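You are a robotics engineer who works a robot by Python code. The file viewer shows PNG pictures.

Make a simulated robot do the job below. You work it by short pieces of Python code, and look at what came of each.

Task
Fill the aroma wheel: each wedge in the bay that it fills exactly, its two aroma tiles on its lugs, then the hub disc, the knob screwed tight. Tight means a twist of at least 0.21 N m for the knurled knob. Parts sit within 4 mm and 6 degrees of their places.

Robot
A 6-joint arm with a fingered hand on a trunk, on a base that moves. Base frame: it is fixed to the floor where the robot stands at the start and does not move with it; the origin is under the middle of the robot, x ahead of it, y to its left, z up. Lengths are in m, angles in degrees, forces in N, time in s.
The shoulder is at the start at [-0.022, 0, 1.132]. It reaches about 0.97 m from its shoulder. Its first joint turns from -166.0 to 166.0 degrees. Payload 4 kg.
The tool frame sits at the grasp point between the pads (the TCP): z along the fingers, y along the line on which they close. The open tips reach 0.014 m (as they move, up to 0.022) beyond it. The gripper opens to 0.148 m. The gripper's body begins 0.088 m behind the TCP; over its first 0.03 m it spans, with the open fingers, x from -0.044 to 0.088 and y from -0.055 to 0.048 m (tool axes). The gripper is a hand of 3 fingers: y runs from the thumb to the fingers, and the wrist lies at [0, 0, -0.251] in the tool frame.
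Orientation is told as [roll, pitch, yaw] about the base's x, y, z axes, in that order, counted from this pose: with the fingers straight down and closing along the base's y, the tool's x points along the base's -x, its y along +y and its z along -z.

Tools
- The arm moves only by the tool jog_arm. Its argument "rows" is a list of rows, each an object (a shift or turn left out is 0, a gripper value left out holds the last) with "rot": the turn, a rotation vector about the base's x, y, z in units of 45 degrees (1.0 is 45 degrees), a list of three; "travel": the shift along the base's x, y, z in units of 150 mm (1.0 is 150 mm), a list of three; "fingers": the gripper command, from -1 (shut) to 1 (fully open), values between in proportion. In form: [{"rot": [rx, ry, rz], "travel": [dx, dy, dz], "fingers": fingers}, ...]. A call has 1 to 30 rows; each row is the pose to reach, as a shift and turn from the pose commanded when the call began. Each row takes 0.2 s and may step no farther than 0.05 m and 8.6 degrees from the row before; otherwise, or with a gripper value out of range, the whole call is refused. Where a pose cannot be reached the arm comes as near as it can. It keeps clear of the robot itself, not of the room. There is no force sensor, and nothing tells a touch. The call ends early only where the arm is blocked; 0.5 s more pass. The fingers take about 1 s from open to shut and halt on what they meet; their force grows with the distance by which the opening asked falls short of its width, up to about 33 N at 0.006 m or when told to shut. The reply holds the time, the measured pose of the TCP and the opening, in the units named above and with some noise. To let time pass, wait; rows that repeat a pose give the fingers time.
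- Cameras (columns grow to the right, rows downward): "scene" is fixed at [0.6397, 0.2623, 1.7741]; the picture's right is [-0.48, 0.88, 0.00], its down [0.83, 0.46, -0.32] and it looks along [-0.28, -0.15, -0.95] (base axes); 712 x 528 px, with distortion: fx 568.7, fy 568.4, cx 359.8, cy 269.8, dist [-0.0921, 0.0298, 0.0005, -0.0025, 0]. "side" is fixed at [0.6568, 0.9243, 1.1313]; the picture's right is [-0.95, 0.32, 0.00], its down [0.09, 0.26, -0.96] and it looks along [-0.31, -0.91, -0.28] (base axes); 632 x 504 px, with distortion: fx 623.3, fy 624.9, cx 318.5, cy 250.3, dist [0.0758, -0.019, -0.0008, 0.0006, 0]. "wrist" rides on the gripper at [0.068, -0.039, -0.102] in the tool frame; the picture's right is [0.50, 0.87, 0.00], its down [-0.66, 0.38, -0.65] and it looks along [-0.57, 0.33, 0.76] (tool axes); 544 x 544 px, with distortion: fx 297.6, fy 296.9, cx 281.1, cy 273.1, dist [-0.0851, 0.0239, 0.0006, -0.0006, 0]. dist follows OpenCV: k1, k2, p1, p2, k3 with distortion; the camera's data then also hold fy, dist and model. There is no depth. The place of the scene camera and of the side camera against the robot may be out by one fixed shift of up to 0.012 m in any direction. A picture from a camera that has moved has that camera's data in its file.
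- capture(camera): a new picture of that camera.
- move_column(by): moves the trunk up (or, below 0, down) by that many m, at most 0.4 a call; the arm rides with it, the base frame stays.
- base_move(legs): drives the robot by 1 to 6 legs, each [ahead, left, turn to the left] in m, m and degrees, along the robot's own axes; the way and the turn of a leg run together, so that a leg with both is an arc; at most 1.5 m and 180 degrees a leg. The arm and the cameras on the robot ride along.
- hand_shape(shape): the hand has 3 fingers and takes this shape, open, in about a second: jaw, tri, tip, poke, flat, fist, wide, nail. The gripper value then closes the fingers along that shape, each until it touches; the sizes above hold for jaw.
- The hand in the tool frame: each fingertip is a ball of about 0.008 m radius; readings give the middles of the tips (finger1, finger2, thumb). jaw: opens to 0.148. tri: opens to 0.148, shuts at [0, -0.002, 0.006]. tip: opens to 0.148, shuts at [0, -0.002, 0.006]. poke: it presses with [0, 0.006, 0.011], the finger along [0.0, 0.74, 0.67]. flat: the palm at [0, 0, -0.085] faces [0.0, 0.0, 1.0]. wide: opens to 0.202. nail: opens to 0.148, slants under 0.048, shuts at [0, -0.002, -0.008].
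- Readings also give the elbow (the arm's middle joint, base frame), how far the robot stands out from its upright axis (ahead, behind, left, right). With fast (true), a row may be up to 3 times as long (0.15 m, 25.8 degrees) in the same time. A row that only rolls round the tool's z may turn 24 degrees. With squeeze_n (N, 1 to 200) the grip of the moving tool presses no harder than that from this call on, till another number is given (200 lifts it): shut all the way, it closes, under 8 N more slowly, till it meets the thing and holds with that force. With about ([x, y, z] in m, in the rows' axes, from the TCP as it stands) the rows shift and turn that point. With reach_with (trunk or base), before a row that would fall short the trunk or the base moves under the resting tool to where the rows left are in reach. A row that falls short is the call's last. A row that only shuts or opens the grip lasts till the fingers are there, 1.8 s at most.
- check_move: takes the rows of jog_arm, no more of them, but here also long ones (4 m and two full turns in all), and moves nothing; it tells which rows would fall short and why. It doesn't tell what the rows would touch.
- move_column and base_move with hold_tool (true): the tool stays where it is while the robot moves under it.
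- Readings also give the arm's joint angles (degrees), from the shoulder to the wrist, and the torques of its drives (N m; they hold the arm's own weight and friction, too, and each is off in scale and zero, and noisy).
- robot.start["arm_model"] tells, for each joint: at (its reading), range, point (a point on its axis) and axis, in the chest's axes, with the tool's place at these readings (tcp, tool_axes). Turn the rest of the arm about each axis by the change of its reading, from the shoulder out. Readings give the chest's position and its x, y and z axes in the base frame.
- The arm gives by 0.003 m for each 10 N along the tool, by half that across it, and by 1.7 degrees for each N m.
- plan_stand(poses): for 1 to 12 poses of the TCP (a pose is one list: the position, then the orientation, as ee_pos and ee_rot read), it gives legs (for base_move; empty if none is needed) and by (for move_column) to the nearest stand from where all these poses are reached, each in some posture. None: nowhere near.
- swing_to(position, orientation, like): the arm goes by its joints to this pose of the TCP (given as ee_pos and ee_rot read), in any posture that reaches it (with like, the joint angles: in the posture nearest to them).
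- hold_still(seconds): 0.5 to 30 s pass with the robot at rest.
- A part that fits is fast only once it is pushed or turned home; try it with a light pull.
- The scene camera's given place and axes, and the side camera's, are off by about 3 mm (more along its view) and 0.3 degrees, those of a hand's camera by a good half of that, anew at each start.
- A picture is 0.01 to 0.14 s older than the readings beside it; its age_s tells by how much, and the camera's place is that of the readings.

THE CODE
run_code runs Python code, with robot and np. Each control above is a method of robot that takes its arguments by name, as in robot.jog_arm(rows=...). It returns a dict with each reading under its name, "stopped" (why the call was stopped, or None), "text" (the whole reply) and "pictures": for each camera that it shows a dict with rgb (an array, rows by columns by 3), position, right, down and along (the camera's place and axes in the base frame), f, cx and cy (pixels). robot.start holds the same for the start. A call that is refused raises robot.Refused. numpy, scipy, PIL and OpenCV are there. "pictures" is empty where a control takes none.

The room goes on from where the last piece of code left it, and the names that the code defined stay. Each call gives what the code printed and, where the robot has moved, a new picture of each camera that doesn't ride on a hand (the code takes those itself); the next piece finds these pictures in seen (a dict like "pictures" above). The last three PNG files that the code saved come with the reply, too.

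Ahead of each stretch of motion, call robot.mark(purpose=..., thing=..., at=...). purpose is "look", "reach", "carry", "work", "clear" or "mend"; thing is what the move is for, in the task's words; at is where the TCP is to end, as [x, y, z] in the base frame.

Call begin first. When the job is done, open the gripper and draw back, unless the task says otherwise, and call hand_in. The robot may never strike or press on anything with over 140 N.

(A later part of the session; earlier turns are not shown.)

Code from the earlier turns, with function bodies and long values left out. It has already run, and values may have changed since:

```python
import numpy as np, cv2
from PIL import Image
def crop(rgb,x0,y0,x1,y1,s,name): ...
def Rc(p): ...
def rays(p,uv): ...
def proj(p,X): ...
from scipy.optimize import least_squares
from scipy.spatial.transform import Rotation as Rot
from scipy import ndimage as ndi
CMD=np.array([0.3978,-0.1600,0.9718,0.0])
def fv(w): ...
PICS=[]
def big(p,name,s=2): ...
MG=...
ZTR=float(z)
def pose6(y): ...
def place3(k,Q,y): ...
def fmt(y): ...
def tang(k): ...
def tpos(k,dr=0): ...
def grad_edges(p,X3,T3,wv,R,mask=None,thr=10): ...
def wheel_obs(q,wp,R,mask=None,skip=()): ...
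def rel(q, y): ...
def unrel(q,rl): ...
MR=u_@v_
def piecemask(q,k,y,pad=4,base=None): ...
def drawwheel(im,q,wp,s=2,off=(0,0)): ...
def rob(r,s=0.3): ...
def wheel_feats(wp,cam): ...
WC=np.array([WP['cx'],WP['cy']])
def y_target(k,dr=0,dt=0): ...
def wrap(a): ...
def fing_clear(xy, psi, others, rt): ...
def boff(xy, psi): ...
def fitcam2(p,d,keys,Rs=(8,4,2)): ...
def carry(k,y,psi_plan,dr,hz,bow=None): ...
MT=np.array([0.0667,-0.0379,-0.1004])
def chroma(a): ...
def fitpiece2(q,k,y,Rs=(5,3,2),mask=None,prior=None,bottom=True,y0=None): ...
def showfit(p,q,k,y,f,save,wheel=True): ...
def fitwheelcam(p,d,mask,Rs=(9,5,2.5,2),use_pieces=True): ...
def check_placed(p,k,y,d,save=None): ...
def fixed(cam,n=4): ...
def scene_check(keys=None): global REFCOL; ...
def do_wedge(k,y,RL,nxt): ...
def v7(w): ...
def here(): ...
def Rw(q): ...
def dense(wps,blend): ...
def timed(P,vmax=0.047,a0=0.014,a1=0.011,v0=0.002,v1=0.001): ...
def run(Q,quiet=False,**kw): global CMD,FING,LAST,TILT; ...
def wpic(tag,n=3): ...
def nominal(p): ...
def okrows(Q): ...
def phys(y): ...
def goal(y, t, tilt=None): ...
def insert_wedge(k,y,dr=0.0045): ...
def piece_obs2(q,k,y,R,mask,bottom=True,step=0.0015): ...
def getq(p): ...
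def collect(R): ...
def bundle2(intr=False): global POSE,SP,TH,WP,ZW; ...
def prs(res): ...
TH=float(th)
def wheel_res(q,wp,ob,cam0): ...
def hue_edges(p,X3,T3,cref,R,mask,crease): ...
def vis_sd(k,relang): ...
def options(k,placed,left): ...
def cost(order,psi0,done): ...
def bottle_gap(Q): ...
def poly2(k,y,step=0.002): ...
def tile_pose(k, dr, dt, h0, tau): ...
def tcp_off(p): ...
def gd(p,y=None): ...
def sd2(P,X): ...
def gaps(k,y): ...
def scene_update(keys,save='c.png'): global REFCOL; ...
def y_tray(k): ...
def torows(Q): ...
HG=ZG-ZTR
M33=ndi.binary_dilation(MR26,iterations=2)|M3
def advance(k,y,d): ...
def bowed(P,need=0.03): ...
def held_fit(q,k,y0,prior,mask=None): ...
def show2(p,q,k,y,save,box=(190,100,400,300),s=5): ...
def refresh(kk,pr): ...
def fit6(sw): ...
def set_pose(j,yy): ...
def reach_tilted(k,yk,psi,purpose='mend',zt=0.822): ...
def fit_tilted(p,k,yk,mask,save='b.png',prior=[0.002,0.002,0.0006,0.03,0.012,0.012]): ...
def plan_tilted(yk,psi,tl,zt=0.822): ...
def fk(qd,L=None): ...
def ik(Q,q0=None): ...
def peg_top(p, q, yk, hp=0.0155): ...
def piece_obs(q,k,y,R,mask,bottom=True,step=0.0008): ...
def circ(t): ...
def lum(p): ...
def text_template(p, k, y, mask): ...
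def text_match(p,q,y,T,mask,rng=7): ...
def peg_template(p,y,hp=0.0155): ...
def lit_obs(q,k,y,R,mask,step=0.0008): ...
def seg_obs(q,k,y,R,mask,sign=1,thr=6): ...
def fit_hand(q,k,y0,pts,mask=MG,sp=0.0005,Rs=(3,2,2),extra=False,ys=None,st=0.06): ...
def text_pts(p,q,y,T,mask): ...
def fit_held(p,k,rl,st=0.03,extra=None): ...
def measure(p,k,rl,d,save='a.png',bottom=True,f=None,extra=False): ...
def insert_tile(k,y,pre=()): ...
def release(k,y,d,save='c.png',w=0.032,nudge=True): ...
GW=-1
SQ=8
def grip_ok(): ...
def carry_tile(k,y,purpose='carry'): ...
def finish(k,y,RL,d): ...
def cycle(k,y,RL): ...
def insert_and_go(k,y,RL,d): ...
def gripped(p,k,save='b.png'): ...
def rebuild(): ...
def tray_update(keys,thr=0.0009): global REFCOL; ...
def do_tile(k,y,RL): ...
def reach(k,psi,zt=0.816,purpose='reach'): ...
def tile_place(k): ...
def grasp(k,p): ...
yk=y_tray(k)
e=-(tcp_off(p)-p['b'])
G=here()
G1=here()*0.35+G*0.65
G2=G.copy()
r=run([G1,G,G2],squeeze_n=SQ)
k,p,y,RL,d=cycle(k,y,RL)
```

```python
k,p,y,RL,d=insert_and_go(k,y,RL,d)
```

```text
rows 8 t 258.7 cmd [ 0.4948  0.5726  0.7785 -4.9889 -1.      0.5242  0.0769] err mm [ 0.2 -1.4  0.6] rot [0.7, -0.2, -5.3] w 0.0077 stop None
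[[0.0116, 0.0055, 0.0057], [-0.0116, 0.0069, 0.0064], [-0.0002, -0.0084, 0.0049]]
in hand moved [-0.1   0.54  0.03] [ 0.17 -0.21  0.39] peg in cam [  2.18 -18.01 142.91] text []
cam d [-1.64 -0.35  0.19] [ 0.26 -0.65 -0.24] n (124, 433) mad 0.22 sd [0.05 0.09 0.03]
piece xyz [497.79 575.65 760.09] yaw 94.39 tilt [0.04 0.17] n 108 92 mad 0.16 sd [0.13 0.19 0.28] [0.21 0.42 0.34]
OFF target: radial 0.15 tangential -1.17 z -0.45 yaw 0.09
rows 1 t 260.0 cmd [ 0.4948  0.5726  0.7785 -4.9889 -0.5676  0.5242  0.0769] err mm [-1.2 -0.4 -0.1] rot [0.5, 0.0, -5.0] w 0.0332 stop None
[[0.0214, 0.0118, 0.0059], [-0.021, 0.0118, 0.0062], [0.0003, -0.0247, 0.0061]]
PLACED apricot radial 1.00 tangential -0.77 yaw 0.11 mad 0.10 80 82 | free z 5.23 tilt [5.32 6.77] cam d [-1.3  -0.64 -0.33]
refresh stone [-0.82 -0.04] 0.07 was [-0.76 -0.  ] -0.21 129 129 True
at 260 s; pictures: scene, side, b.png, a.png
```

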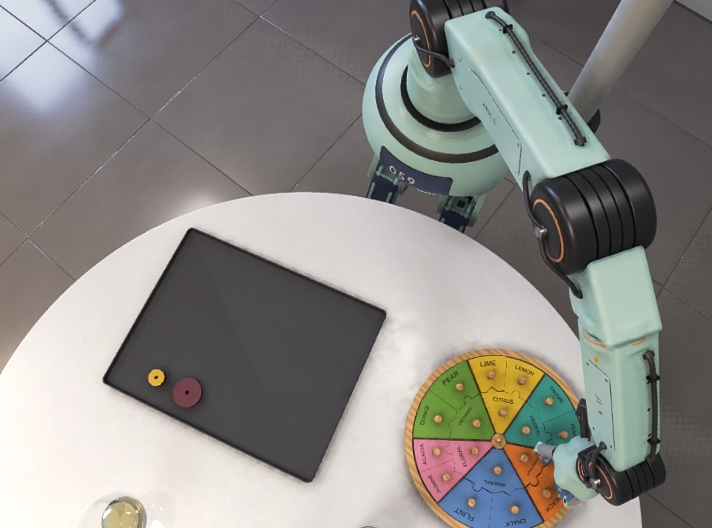

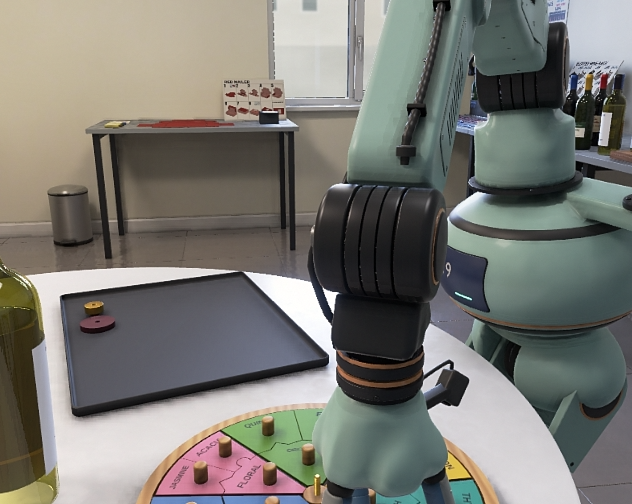

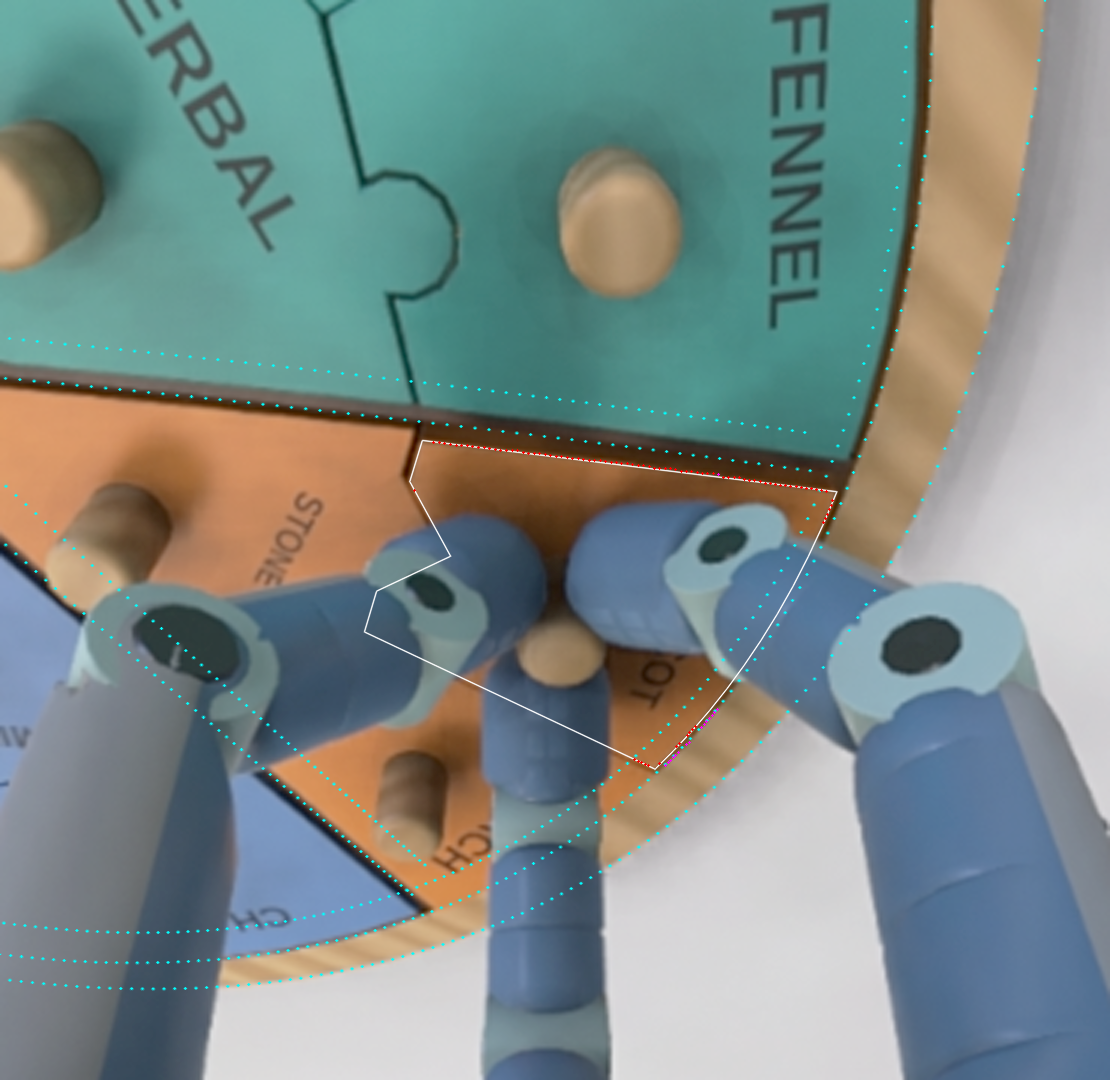

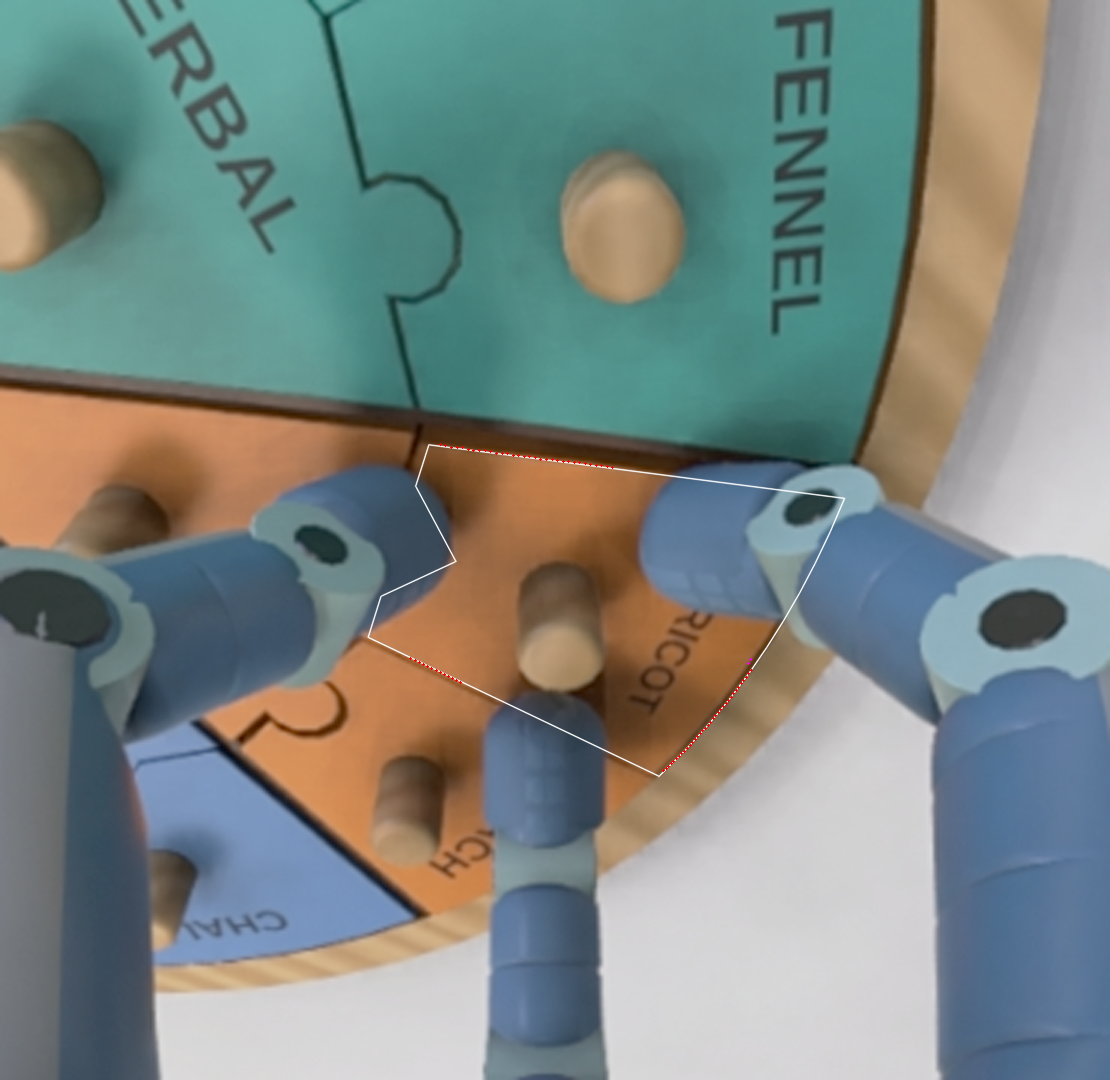

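```python
DISC=np.array([0.694,-0.063,0.7507]); KNOB=np.array([0.698,-0.124,0.7585])
tiles=[]; info=[]
for i,a in enumerate(PICS):
    if 'q' not in a: continue
    q=getq(a)
    for nm,X in (('disc',DISC),('knob',KNOB)):
        Xc=Rc(q)@(X-q['position'])
        if Xc[2]<0.03 or np.hypot(*Xc[:2])>1.2*Xc[2] or np.linalg.norm(Xc)>0.27: continue
        u=proj(q,X[None])[0]
        if not(25<u[0]<520 and 25<u[1]<420): continue
        m=(M33 if a['tag'].startswith('pre') else MG)
        if m[int(u[1]),int(u[0])]: continue
        s=int(np.clip(0.036*300/Xc[2],30,90)); x0=int(u[0])-s; y0=int(u[1])-s
        im=cv2.warpAffine(a['rgb'],np.array([[150/s,0,-x0*150/s],[0,150/s,-y0*150/s]],float),(300,300),flags=cv2.INTER_CUBIC); im=(255*(im/255.)**0.7).astype(np.uint8)
        cv2.putText(im,'%d %s'%(i,a['tag']),(3,14),0,0.5,(255,255,0),1); cv2.circle(im,(150,150),2,(0,255,0),-1); tiles.append(im); info.append((i,nm,a['tag'],np.round(np.linalg.norm(Xc),3),a.get('noq',False)))
print(info)
while len(tiles)%5: tiles.append(np.zeros((300,300,3),np.uint8))
Image.fromarray(np.vstack([np.hstack(tiles[i:i+5]) for i in range(0,len(tiles),5)])).save('a.png')
```

```text
[(39, 'knob', 'grip jasmine', np.float64(0.182), False), (41, 'disc', 'grip jasmine', np.float64(0.232), False), (42, 'disc', 'open jasmine', np.float64(0.233), False), (43, 'disc', 'grip jasmine', np.float64(0.229), False), (47, 'disc', 'pre fennel', np.float64(0.262), False), (48, 'disc', 'grip fennel', np.float64(0.257), False), (52, 'knob', 'pre thyme', np.float64(0.255), False), (53, 'knob', 'grip thyme', np.float64(0.249), False), (66, 'disc', 'pre lime', np.float64(0.263), False), (67, 'disc', 'grip lime', np.float64(0.26), False), (71, 'disc', 'pre flint', np.float64(0.152), False), (72, 'disc', 'grip flint', np.float64(0.145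), True), (72, 'knob', 'grip flint', np.float64(0.178), True), (86, 'disc', 'pre quince', np.float64(0.193), True), (87, 'disc', 'grip quince', np.float64(0.183), True), (92, 'disc', 'grip peach', np.float64(0.236), True), (96, 'disc', 'pre apricot', np.float64(0.232), False), (97, 'disc', 'grip apricot', np.float64(0.225), True)]
at 260 s; pictures: a.png
```

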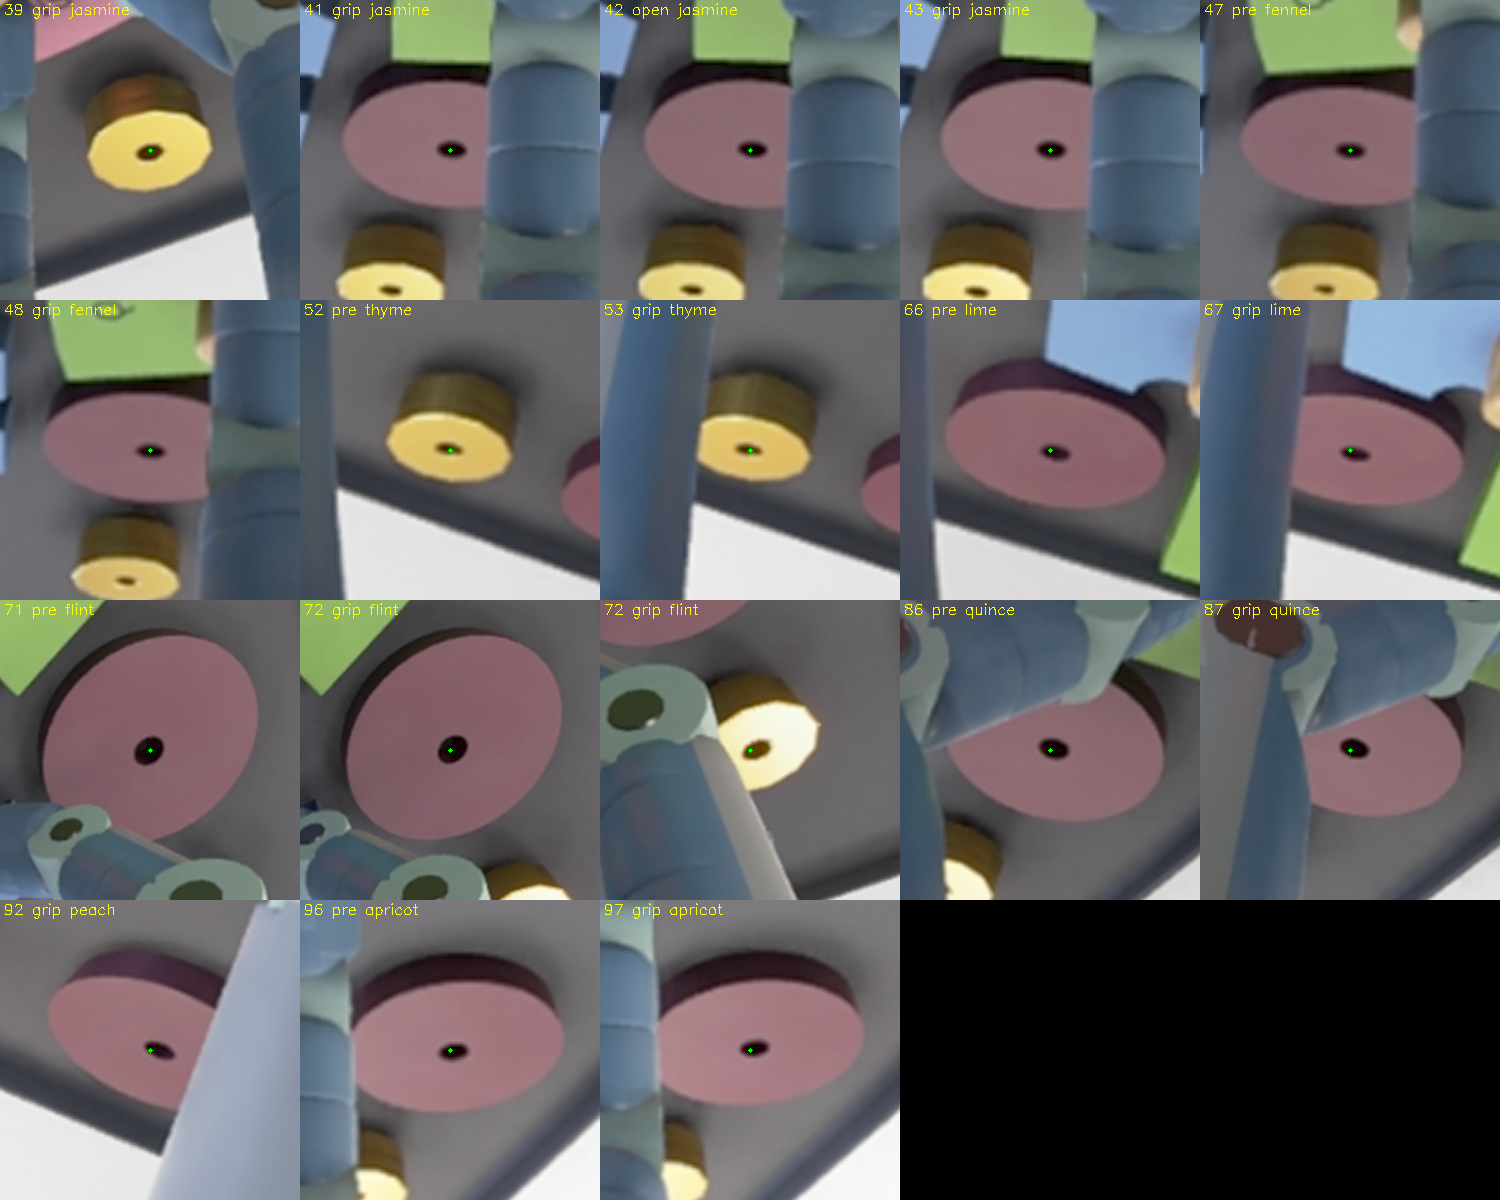

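```python
def circ_obs(q,c,r,wv,R,mask=None,Rm=np.eye(3),n=90,thr=6,sel=None):
    a=np.linspace(0,2*np.pi,n,endpoint=False); U=np.c_[np.cos(a),np.sin(a),0*a]; T=np.c_[-np.sin(a),np.cos(a),0*a]
    X=c+r*U@Rm.T
    # make the search direction point outward
    uv=proj(q,X); tv=proj(q,X+T@Rm.T*0.0005)-uv; nv=np.c_[-tv[:,1],tv[:,0]]; o=proj(q,X+U@Rm.T*0.0005)-uv; sg=np.sign((nv*o).sum(1).mean())
    E,nv,ok=grad_edges(q,X,sg*T@Rm.T,np.array(wv,float),R,mask,thr)
    if sel is not None: ok&=sel(X,U@Rm.T)
    return U[ok],E[ok],nv[ok]
def fit_round(ids,x0,wo,wh,masks=None):
    x=np.array(x0,float)
    for R in (3,2,1.5):
        ob=[]
        for i in ids:
            a=PICS[i]; q=getq(a); m=ndi.binary_dilation(M33 if a['tag'].startswith('pre') else MG,iterations=1)
            ob.append((q,circ_obs(q,x[:3],x[3],wo,R,m),circ_obs(q,x[:3],x[4],wh,min(R,2),m,n=24)))
        def res(v):
            out=[]
            for j,(q,o,h) in enumerate(ob):
                c=v[:3]+v[5+3*j:8+3*j]
                for (U,E,nv),r in ((o,v[3]),(h,v[4])):
                    if len(U): out.append(rob(((proj(q,c+r*U)-E)*nv).sum(1),0.3))
            out.append(v[5:]/0.0003*0.5); return np.concatenate(out)
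        r=least_squares(res,np.r_[x[:5],np.zeros(3*len(ids))],x_scale=1e-3); x=r.x
    print(np.round(x[:5]*1000,2),'mad',np.median(np.abs(r.fun)),[(len(o[0]),len(h[0])) for q,o,h in ob]); print(np.round(x[5:].reshape(-1,3)*1000,2).tolist()); return x[:5]
xd=fit_round([41,43,47,48,66,71,86,96],[0.694,-0.063,0.7507,0.026,0.0035],(-1,0.6,0.2),(1,0,0))
xk=fit_round([39,52,53,41,43,47,48],[0.698,-0.124,0.7585,0.0158,0.0032],(-0.5,-0.5,0),(0.5,0.5,0))
a=PICS[39]; q=getq(a); u=proj(q,xk[None,:3])[0]; crop(a['rgb'],int(u[0])-45,int(u[1])-50,int(u[0])+45,int(u[1])+35,10,'a.png')
pr=[a for a in PICS if a['tag']=='rel lemon'][-1]; u=proj(getq(pr),np.r_[WC,0.77][None])[0]; crop(pr['rgb'],int(u[0])-35,int(u[1])-30,int(u[0])+35,int(u[1])+35,14,'b.png')
```

```text
[693.75 -62.38 750.75  26.16   3.43] mad 0.0838651040928958 [(46, 15), (48, 20), (50, 24), (55, 24), (71, 24), (65, 24), (47, 13), (60, 24)]
[[-0.04, -0.06, 0.09], [-0.07, -0.07, 0.1], [0.05, -0.01, 0.05], [0.02, 0.02, -0.04], [-0.01, 0.05, 0.07], [-0.12, -0.32, -0.05], [0.11, 0.46, -0.28], [0.04, -0.07, 0.07]]
[ 698.44 -124.55  757.7    14.87    2.98] mad 0.14044688015197468 [(90, 24), (90, 24), (61, 24), (90, 24), (90, 24), (70, 24), (82, 24)]
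[[0.19, -0.18, 0.1], [0.07, 0.09, 0.13], [0.08, -0.07, 0.14], [-0.07, -0.0, -0.04], [-0.11, -0.05, 0.01], [-0.07, 0.08, -0.09], [-0.09, 0.13, -0.25]]
at 260 s; pictures: a.png, b.png
```

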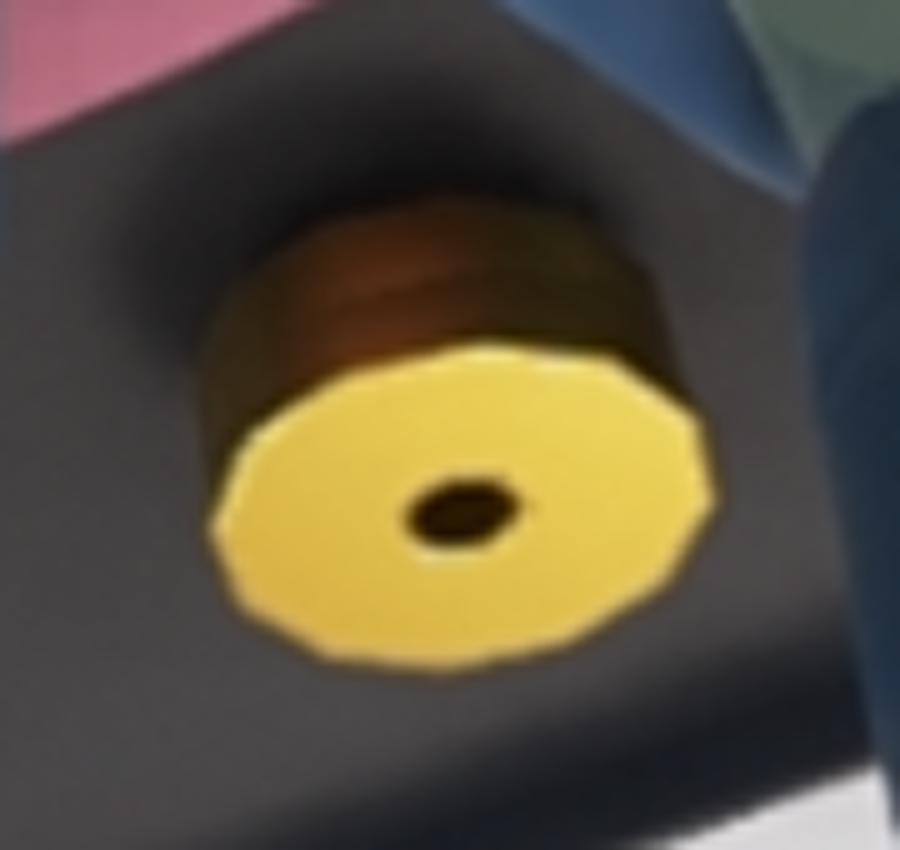

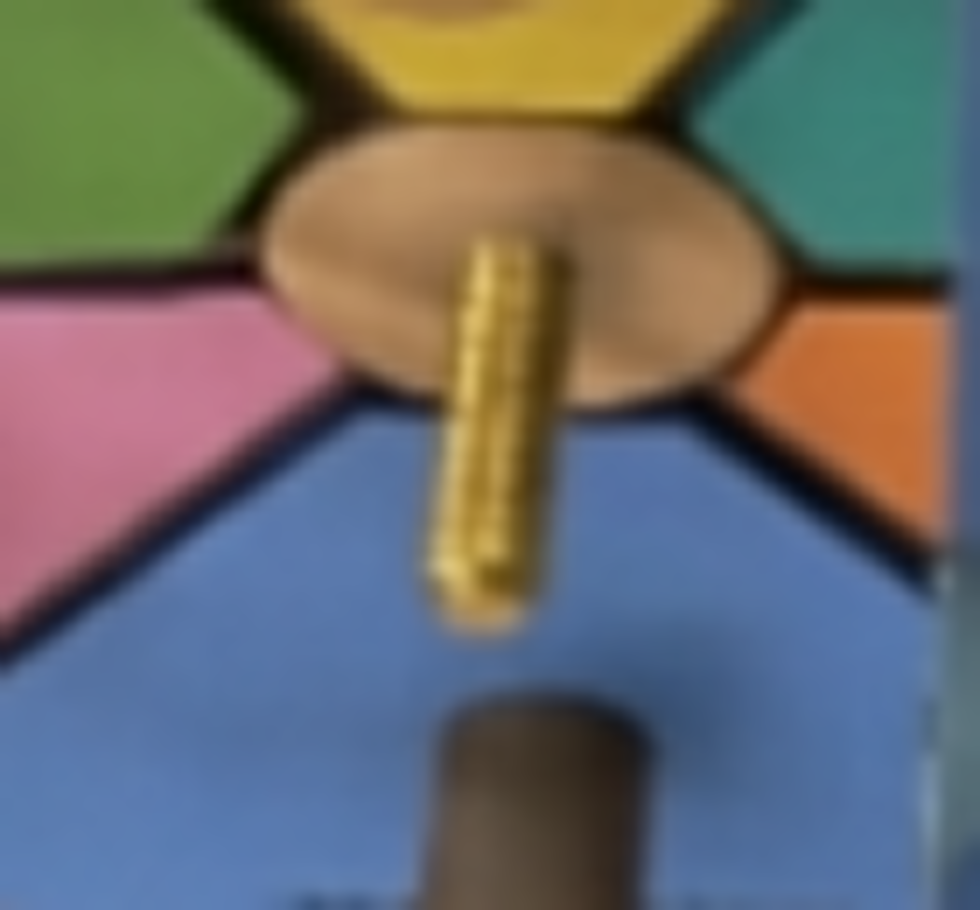

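```python
ZFL=ZTR-TH; psi=-80; wd=fv(0.070); zg=ZFL+0.0192
g=xd[:2]-boff(xd[:2],psi); h=here()
Q=bowed(dense([h,[h[0],h[1],0.818,h[3],h[4]],[g[0],g[1],zg+0.05,psi,wd],[g[0],g[1],zg+0.012,psi,wd]],[(0.022,0.06),(0.05,0.025)]))
Q[:,4]=np.where(np.arange(len(Q))<5,h[4],wd); okrows(Q); print(np.round(Q[:6,2],3),bottle_gap(Q))
robot.mark(purpose='reach',thing='hub disc',at=[float(g[0]),float(g[1]),float(zg)])
r=run(Q); print(r['fingertips'])
p=wpic('pre disc'); big(p,'b.png')
o=scene_update(['stone','peach','apricot'])
D=fixed('side'); crop(D['rgb'],50,250,160,350,10,'a.png')
```

```text
[0.787 0.807 0.817 0.817 0.817 0.816] 0.0655799528695372
rows 20 t 264.4 cmd [  0.6941  -0.0619   0.7734 -80.      -0.0541   0.       0.    ] err mm [ 0.1 -1.3  0.8] rot [-0.2, 0.2, -79.8] w 0.0693 stop None
[[0.0376, 0.0208, 0.0062], [-0.037, 0.0219, 0.0058], [-0.0001, -0.0435, 0.0063]]
scene stone radial -1.38 tangential -0.78 yaw -0.02 165 165
scene peach radial 1.43 tangential -1.54 yaw -0.86 88 88
scene apricot radial 1.67 tangential -1.27 yaw -0.18 149 149
at 264 s; pictures: scene, side, b.png, c.png, a.png
```

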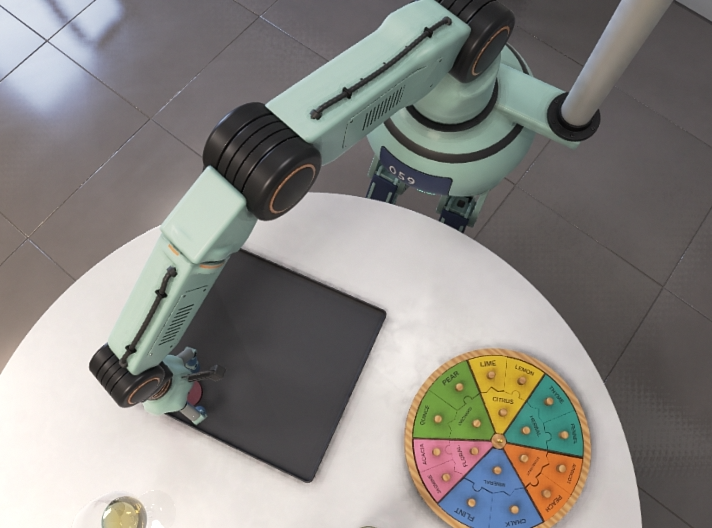

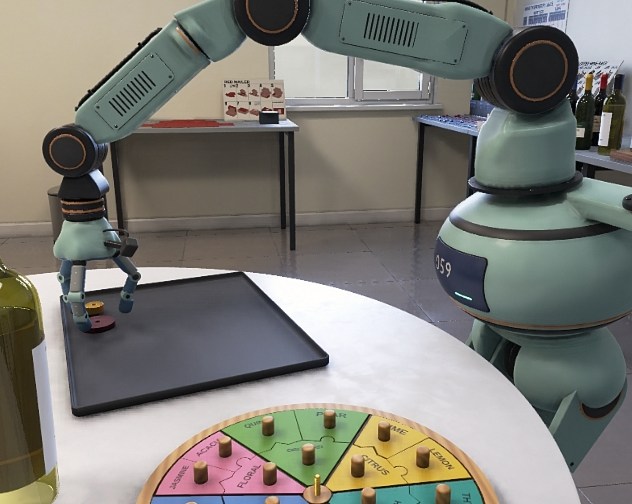

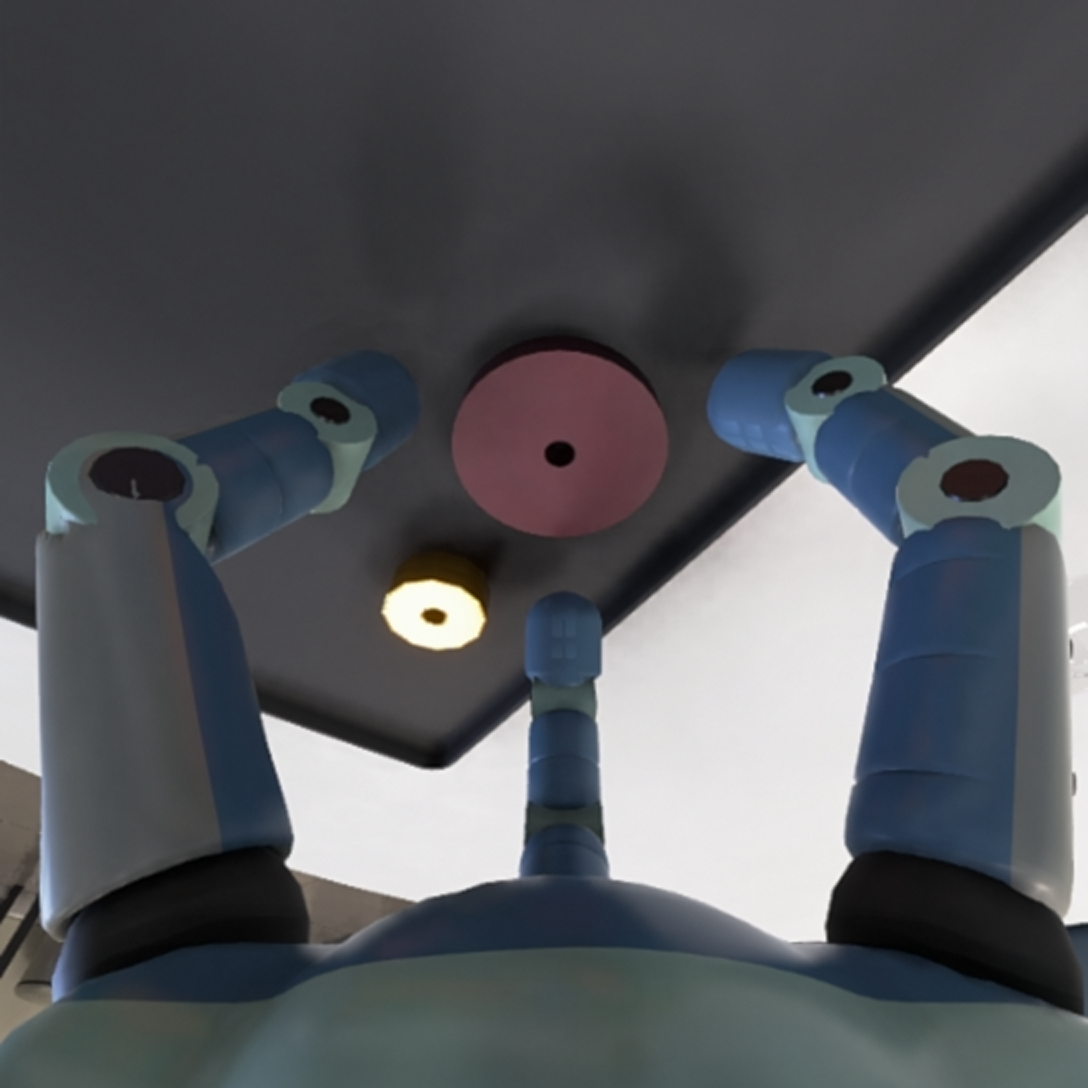

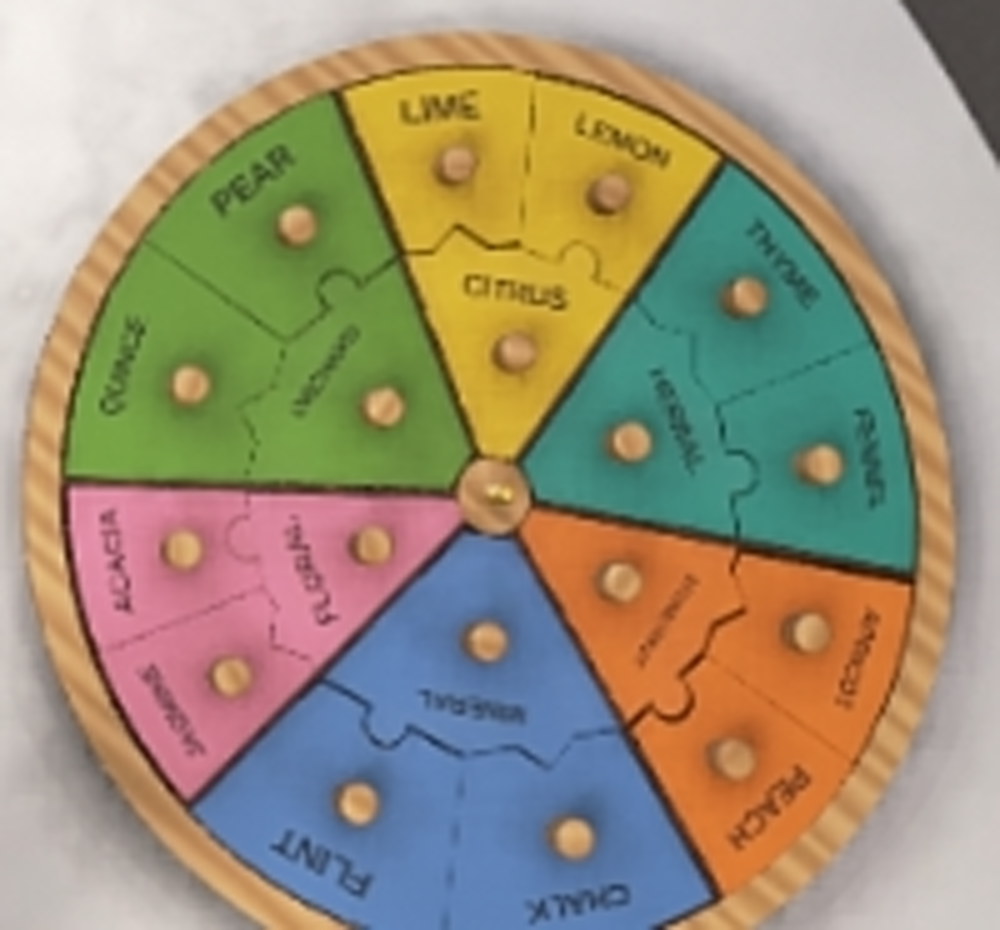

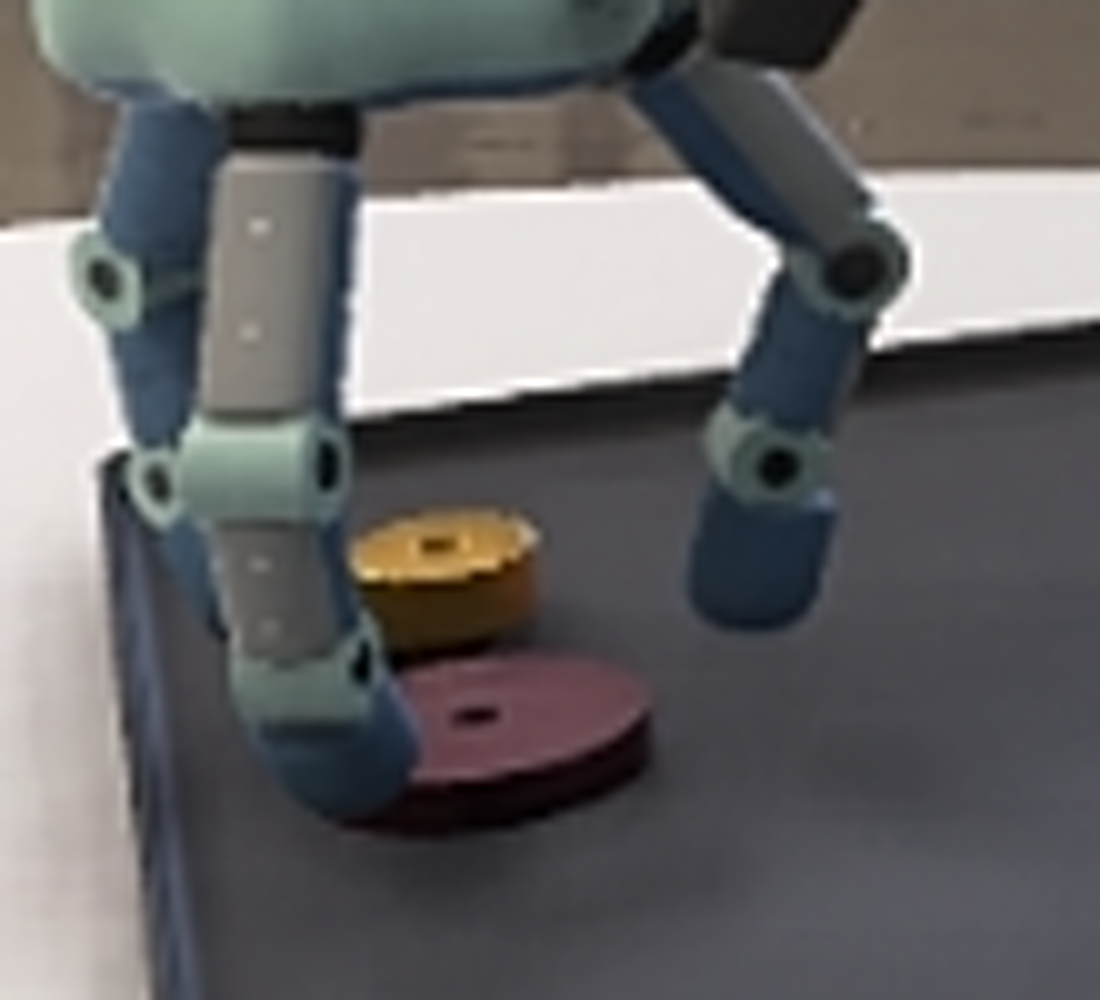

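```python
def blue_mask(p,it=3):
    f=ndi.gaussian_filter(p['f32'],(0.8,0.8,0)); m=(f[...,2]>f[...,0]*1.25+4)|((f[...,1]>f[...,0]*1.1+3)&(f[...,2]>f[...,0]*1.05))
    return ndi.binary_dilation(ndi.binary_opening(m,iterations=2),iterations=it)
def fit_circles(q,c0,circles,mask,Rs=(8,4,2,1.5),sp=(0.004,0.004,0.002),st=0.004,tilt0=(0,0)):
    # circles: (radius, dz, colour weights, points, widest search)
    x0=np.r_[c0,tilt0]; x=x0.copy(); Rm=lambda x:Rot.from_rotvec([x[3],x[4],0]).as_matrix()
    for R in Rs:
        ob=[(cc,circ_obs(q,x[:3]+Rm(x)[:,2]*cc[1],cc[0],cc[2],min(R,cc[4]),mask,Rm(x),n=cc[3],sel=cc[5] if len(cc)>5 else None)) for cc in circles if cc[4]>=R/2.1]
        def res(x): return np.concatenate([((proj(q,x[:3]+(U*cc[0]+[0,0,cc[1]])@Rm(x).T)-E)*nv).sum(1) for cc,(U,E,nv) in ob if len(U)])
        r=least_squares(lambda x:np.r_[rob(res(x),0.3 if R<3 else 1.2),(x-x0)[:3]/sp*0.4,(x-x0)[3:]/st*0.4],x,x_scale=[1e-3]*3+[0.02]*2); x=r.x
    e=res(x); sd=np.sqrt(np.diag(np.linalg.pinv(r.jac.T@r.jac)))*0.4
    return dict(x=x,y=np.r_[x[:3],0,x[3:]],n=len(e),inl=int((np.abs(e)<0.6).sum()),mad=float(np.median(np.abs(e))),sd=sd,E=np.concatenate([o[1] for c,o in ob]),res=e)
def show_round(p,q,f,rings,save,box=(190,120,370,300),s=6,extra=()):
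    x0,y0,x1,y1=box; im=cv2.resize(p['rgb'][y0:y1,x0:x1],None,fx=s,fy=s,interpolation=cv2.INTER_CUBIC); im=(255*(im/255.)**0.7).astype(np.uint8)
    a=np.linspace(0,2*np.pi,80); Rm=pose6(f['y']); tp=lambda uv:np.round(((uv-(x0,y0)+0.5)*s-0.5)*16).astype(np.int32)
    for r_,dz in rings: cv2.polylines(im,[tp(proj(q,f['y'][:3]+np.c_[r_*np.cos(a),r_*np.sin(a),0*a+dz]@Rm.T))],True,(255,255,255),1,cv2.LINE_AA,4)
    for c_,r_ in extra: cv2.polylines(im,[tp(proj(q,c_+np.c_[r_*np.cos(a),r_*np.sin(a),0*a]))],True,(0,255,255),1,cv2.LINE_AA,4)
    for e,rs in zip(f['E'],f['res']): cv2.circle(im,tuple((tp(e)//16).tolist()),2,(0,255,0) if abs(rs)<0.6 else (255,0,255),-1)
    Image.fromarray(im).save(save)
CD=[(xd[3],0,(-1,0.6,0.2),120,9),(xd[4],0,(1,0,0),30,2)]
qn=nominal(p); f=fit_circles(qn,xd[:3],CD,blue_mask(p)); print(np.round((f['x'][:3]-xd[:3])*1000,2),np.degrees(f['x'][3:]),f['inl'],f['n'],f['mad'],f['sd'][:3]*1000)
show_round(p,qn,f,[(xd[3],0),(xd[4],0),(xd[3],-0.0085)],'b.png'); e=f['x'][:3]-xd[:3]
# fingertips' lowest points from the side view
tips=np.array(LAST['fingertips']); Rt=Rw(here()).as_matrix()@np.diag([-1,1,-1.]); tw=here()[:3]+p['b']-e+tips@Rt.T
for j,uv in ((2,(760,631)),(0,(345,822))):
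    u=(np.array(uv)+0.5)/10-0.5+(50,250); dr=rays(D,u[None])[0]; c=np.array(D['position'])
    s=((tw[j,:2]-c[:2])@dr[:2])/(dr[:2]@dr[:2]); z=c[2]+s*dr[2]; cs=np.hypot(*dr[:2])
    print(j,'tip',np.round(tw[j]*1000,1),'pix of tip',np.round((proj(D,tw[j][None])[0]-(50,250))*10),'lowest under TCP for R 8, 9.5:',[round((CMD[2]-e[2]-(z+R/cs-R))*1000,1) for R in (0.008,0.0095)])
print((proj(D,np.array([xd[:3],xk[:3]]))-(50,250)+0.5)*10)
```

```text
[ 0.23 -0.11 -0.87] [-0.038  -0.0654] 149 150 0.054364491830212656 [0.0532 0.0604 0.1325]
2 tip [650.7 -69.9 767.9] pix of tip [745. 563.] lowest under TCP for R 8, 9.5: [np.float64(16.8), np.float64(16.7)]
0 tip [707.5 -21.6 768. ] pix of tip [362. 719.] lowest under TCP for R 8, 9.5: [np.float64(20.8), np.float64(20.7)]
[[474.3144 720.3135]
 [437.7899 549.3372]]
at 264 s; pictures: b.png
```

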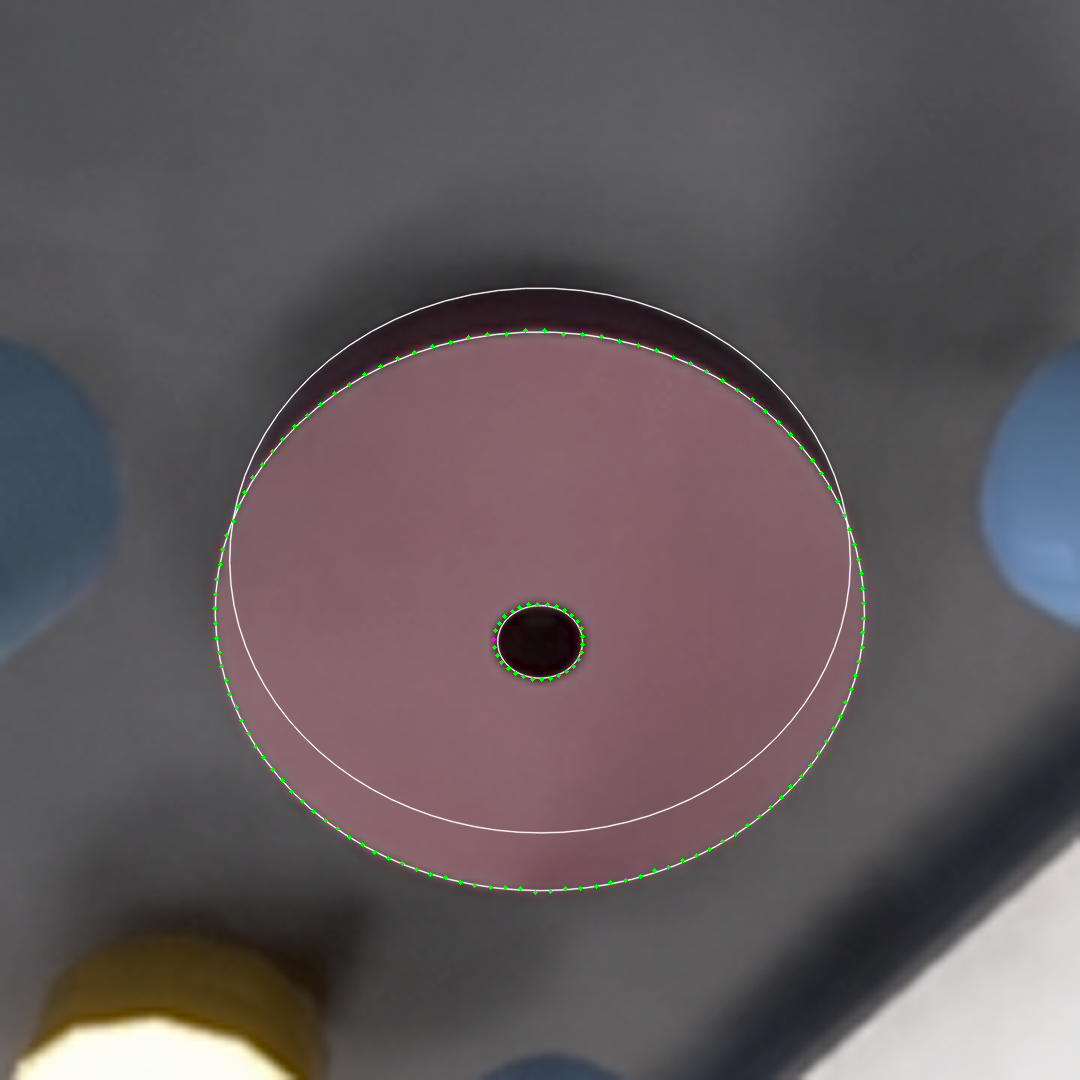

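```python
p['noq']=True
G=here(); G[:3]=np.r_[xd[:2],ZFL+0.0188]+e*[0.8,0.8,0.7]-p['b']; G1=here()*0.35+G*0.65; G2=G.copy(); G2[4]=-1
r=run([G1,G,G2],squeeze_n=10); print(r['fingertips'],circ(r['fingertips']))
p=wpic('grip disc'); MD=blue_mask(p); qn=nominal(p)
f=fit_circles(qn,xd[:3],CD,MD,st=0.02); print(np.round((f['x'][:3]-xd[:3])*1000,2),np.degrees(f['x'][3:]),f['inl'],f['n'],f['mad'],f['sd'][:3]*1000)
show_round(p,qn,f,[(xd[3],0),(xd[4],0),(xd[3],-0.0085)],'b.png',box=(160,130,400,340),s=4)
RL=rel(qn,f['y']); print('disc top in tool',np.round((MR.T@RL[1]+MT)*1000,1))
D=fixed('side'); crop(D['rgb'],50,260,160,350,10,'a.png')
```

```text
rows 3 t 266.4 cmd [  0.6942  -0.062    0.7604 -80.      -1.       0.       0.    ] err mm [-0.1 -0.8  0. ] rot [-0.2, 0.1, -79.7] w 0.0462 stop None
[[0.0263, 0.015, 0.0068], [-0.0264, 0.0157, 0.0063], [-0.0001, -0.0307, 0.0057]] (array([-0.3, -0.1]), 30.6)
[ 2.12 -0.83 -0.7 ] [ 0.1494 -0.2823] 112 112 0.08514400129532305 [0.0861 0.1001 0.1816]
disc top in tool [-1.1  1.8 10.3]
at 266 s; pictures: scene, side, b.png, a.png
```

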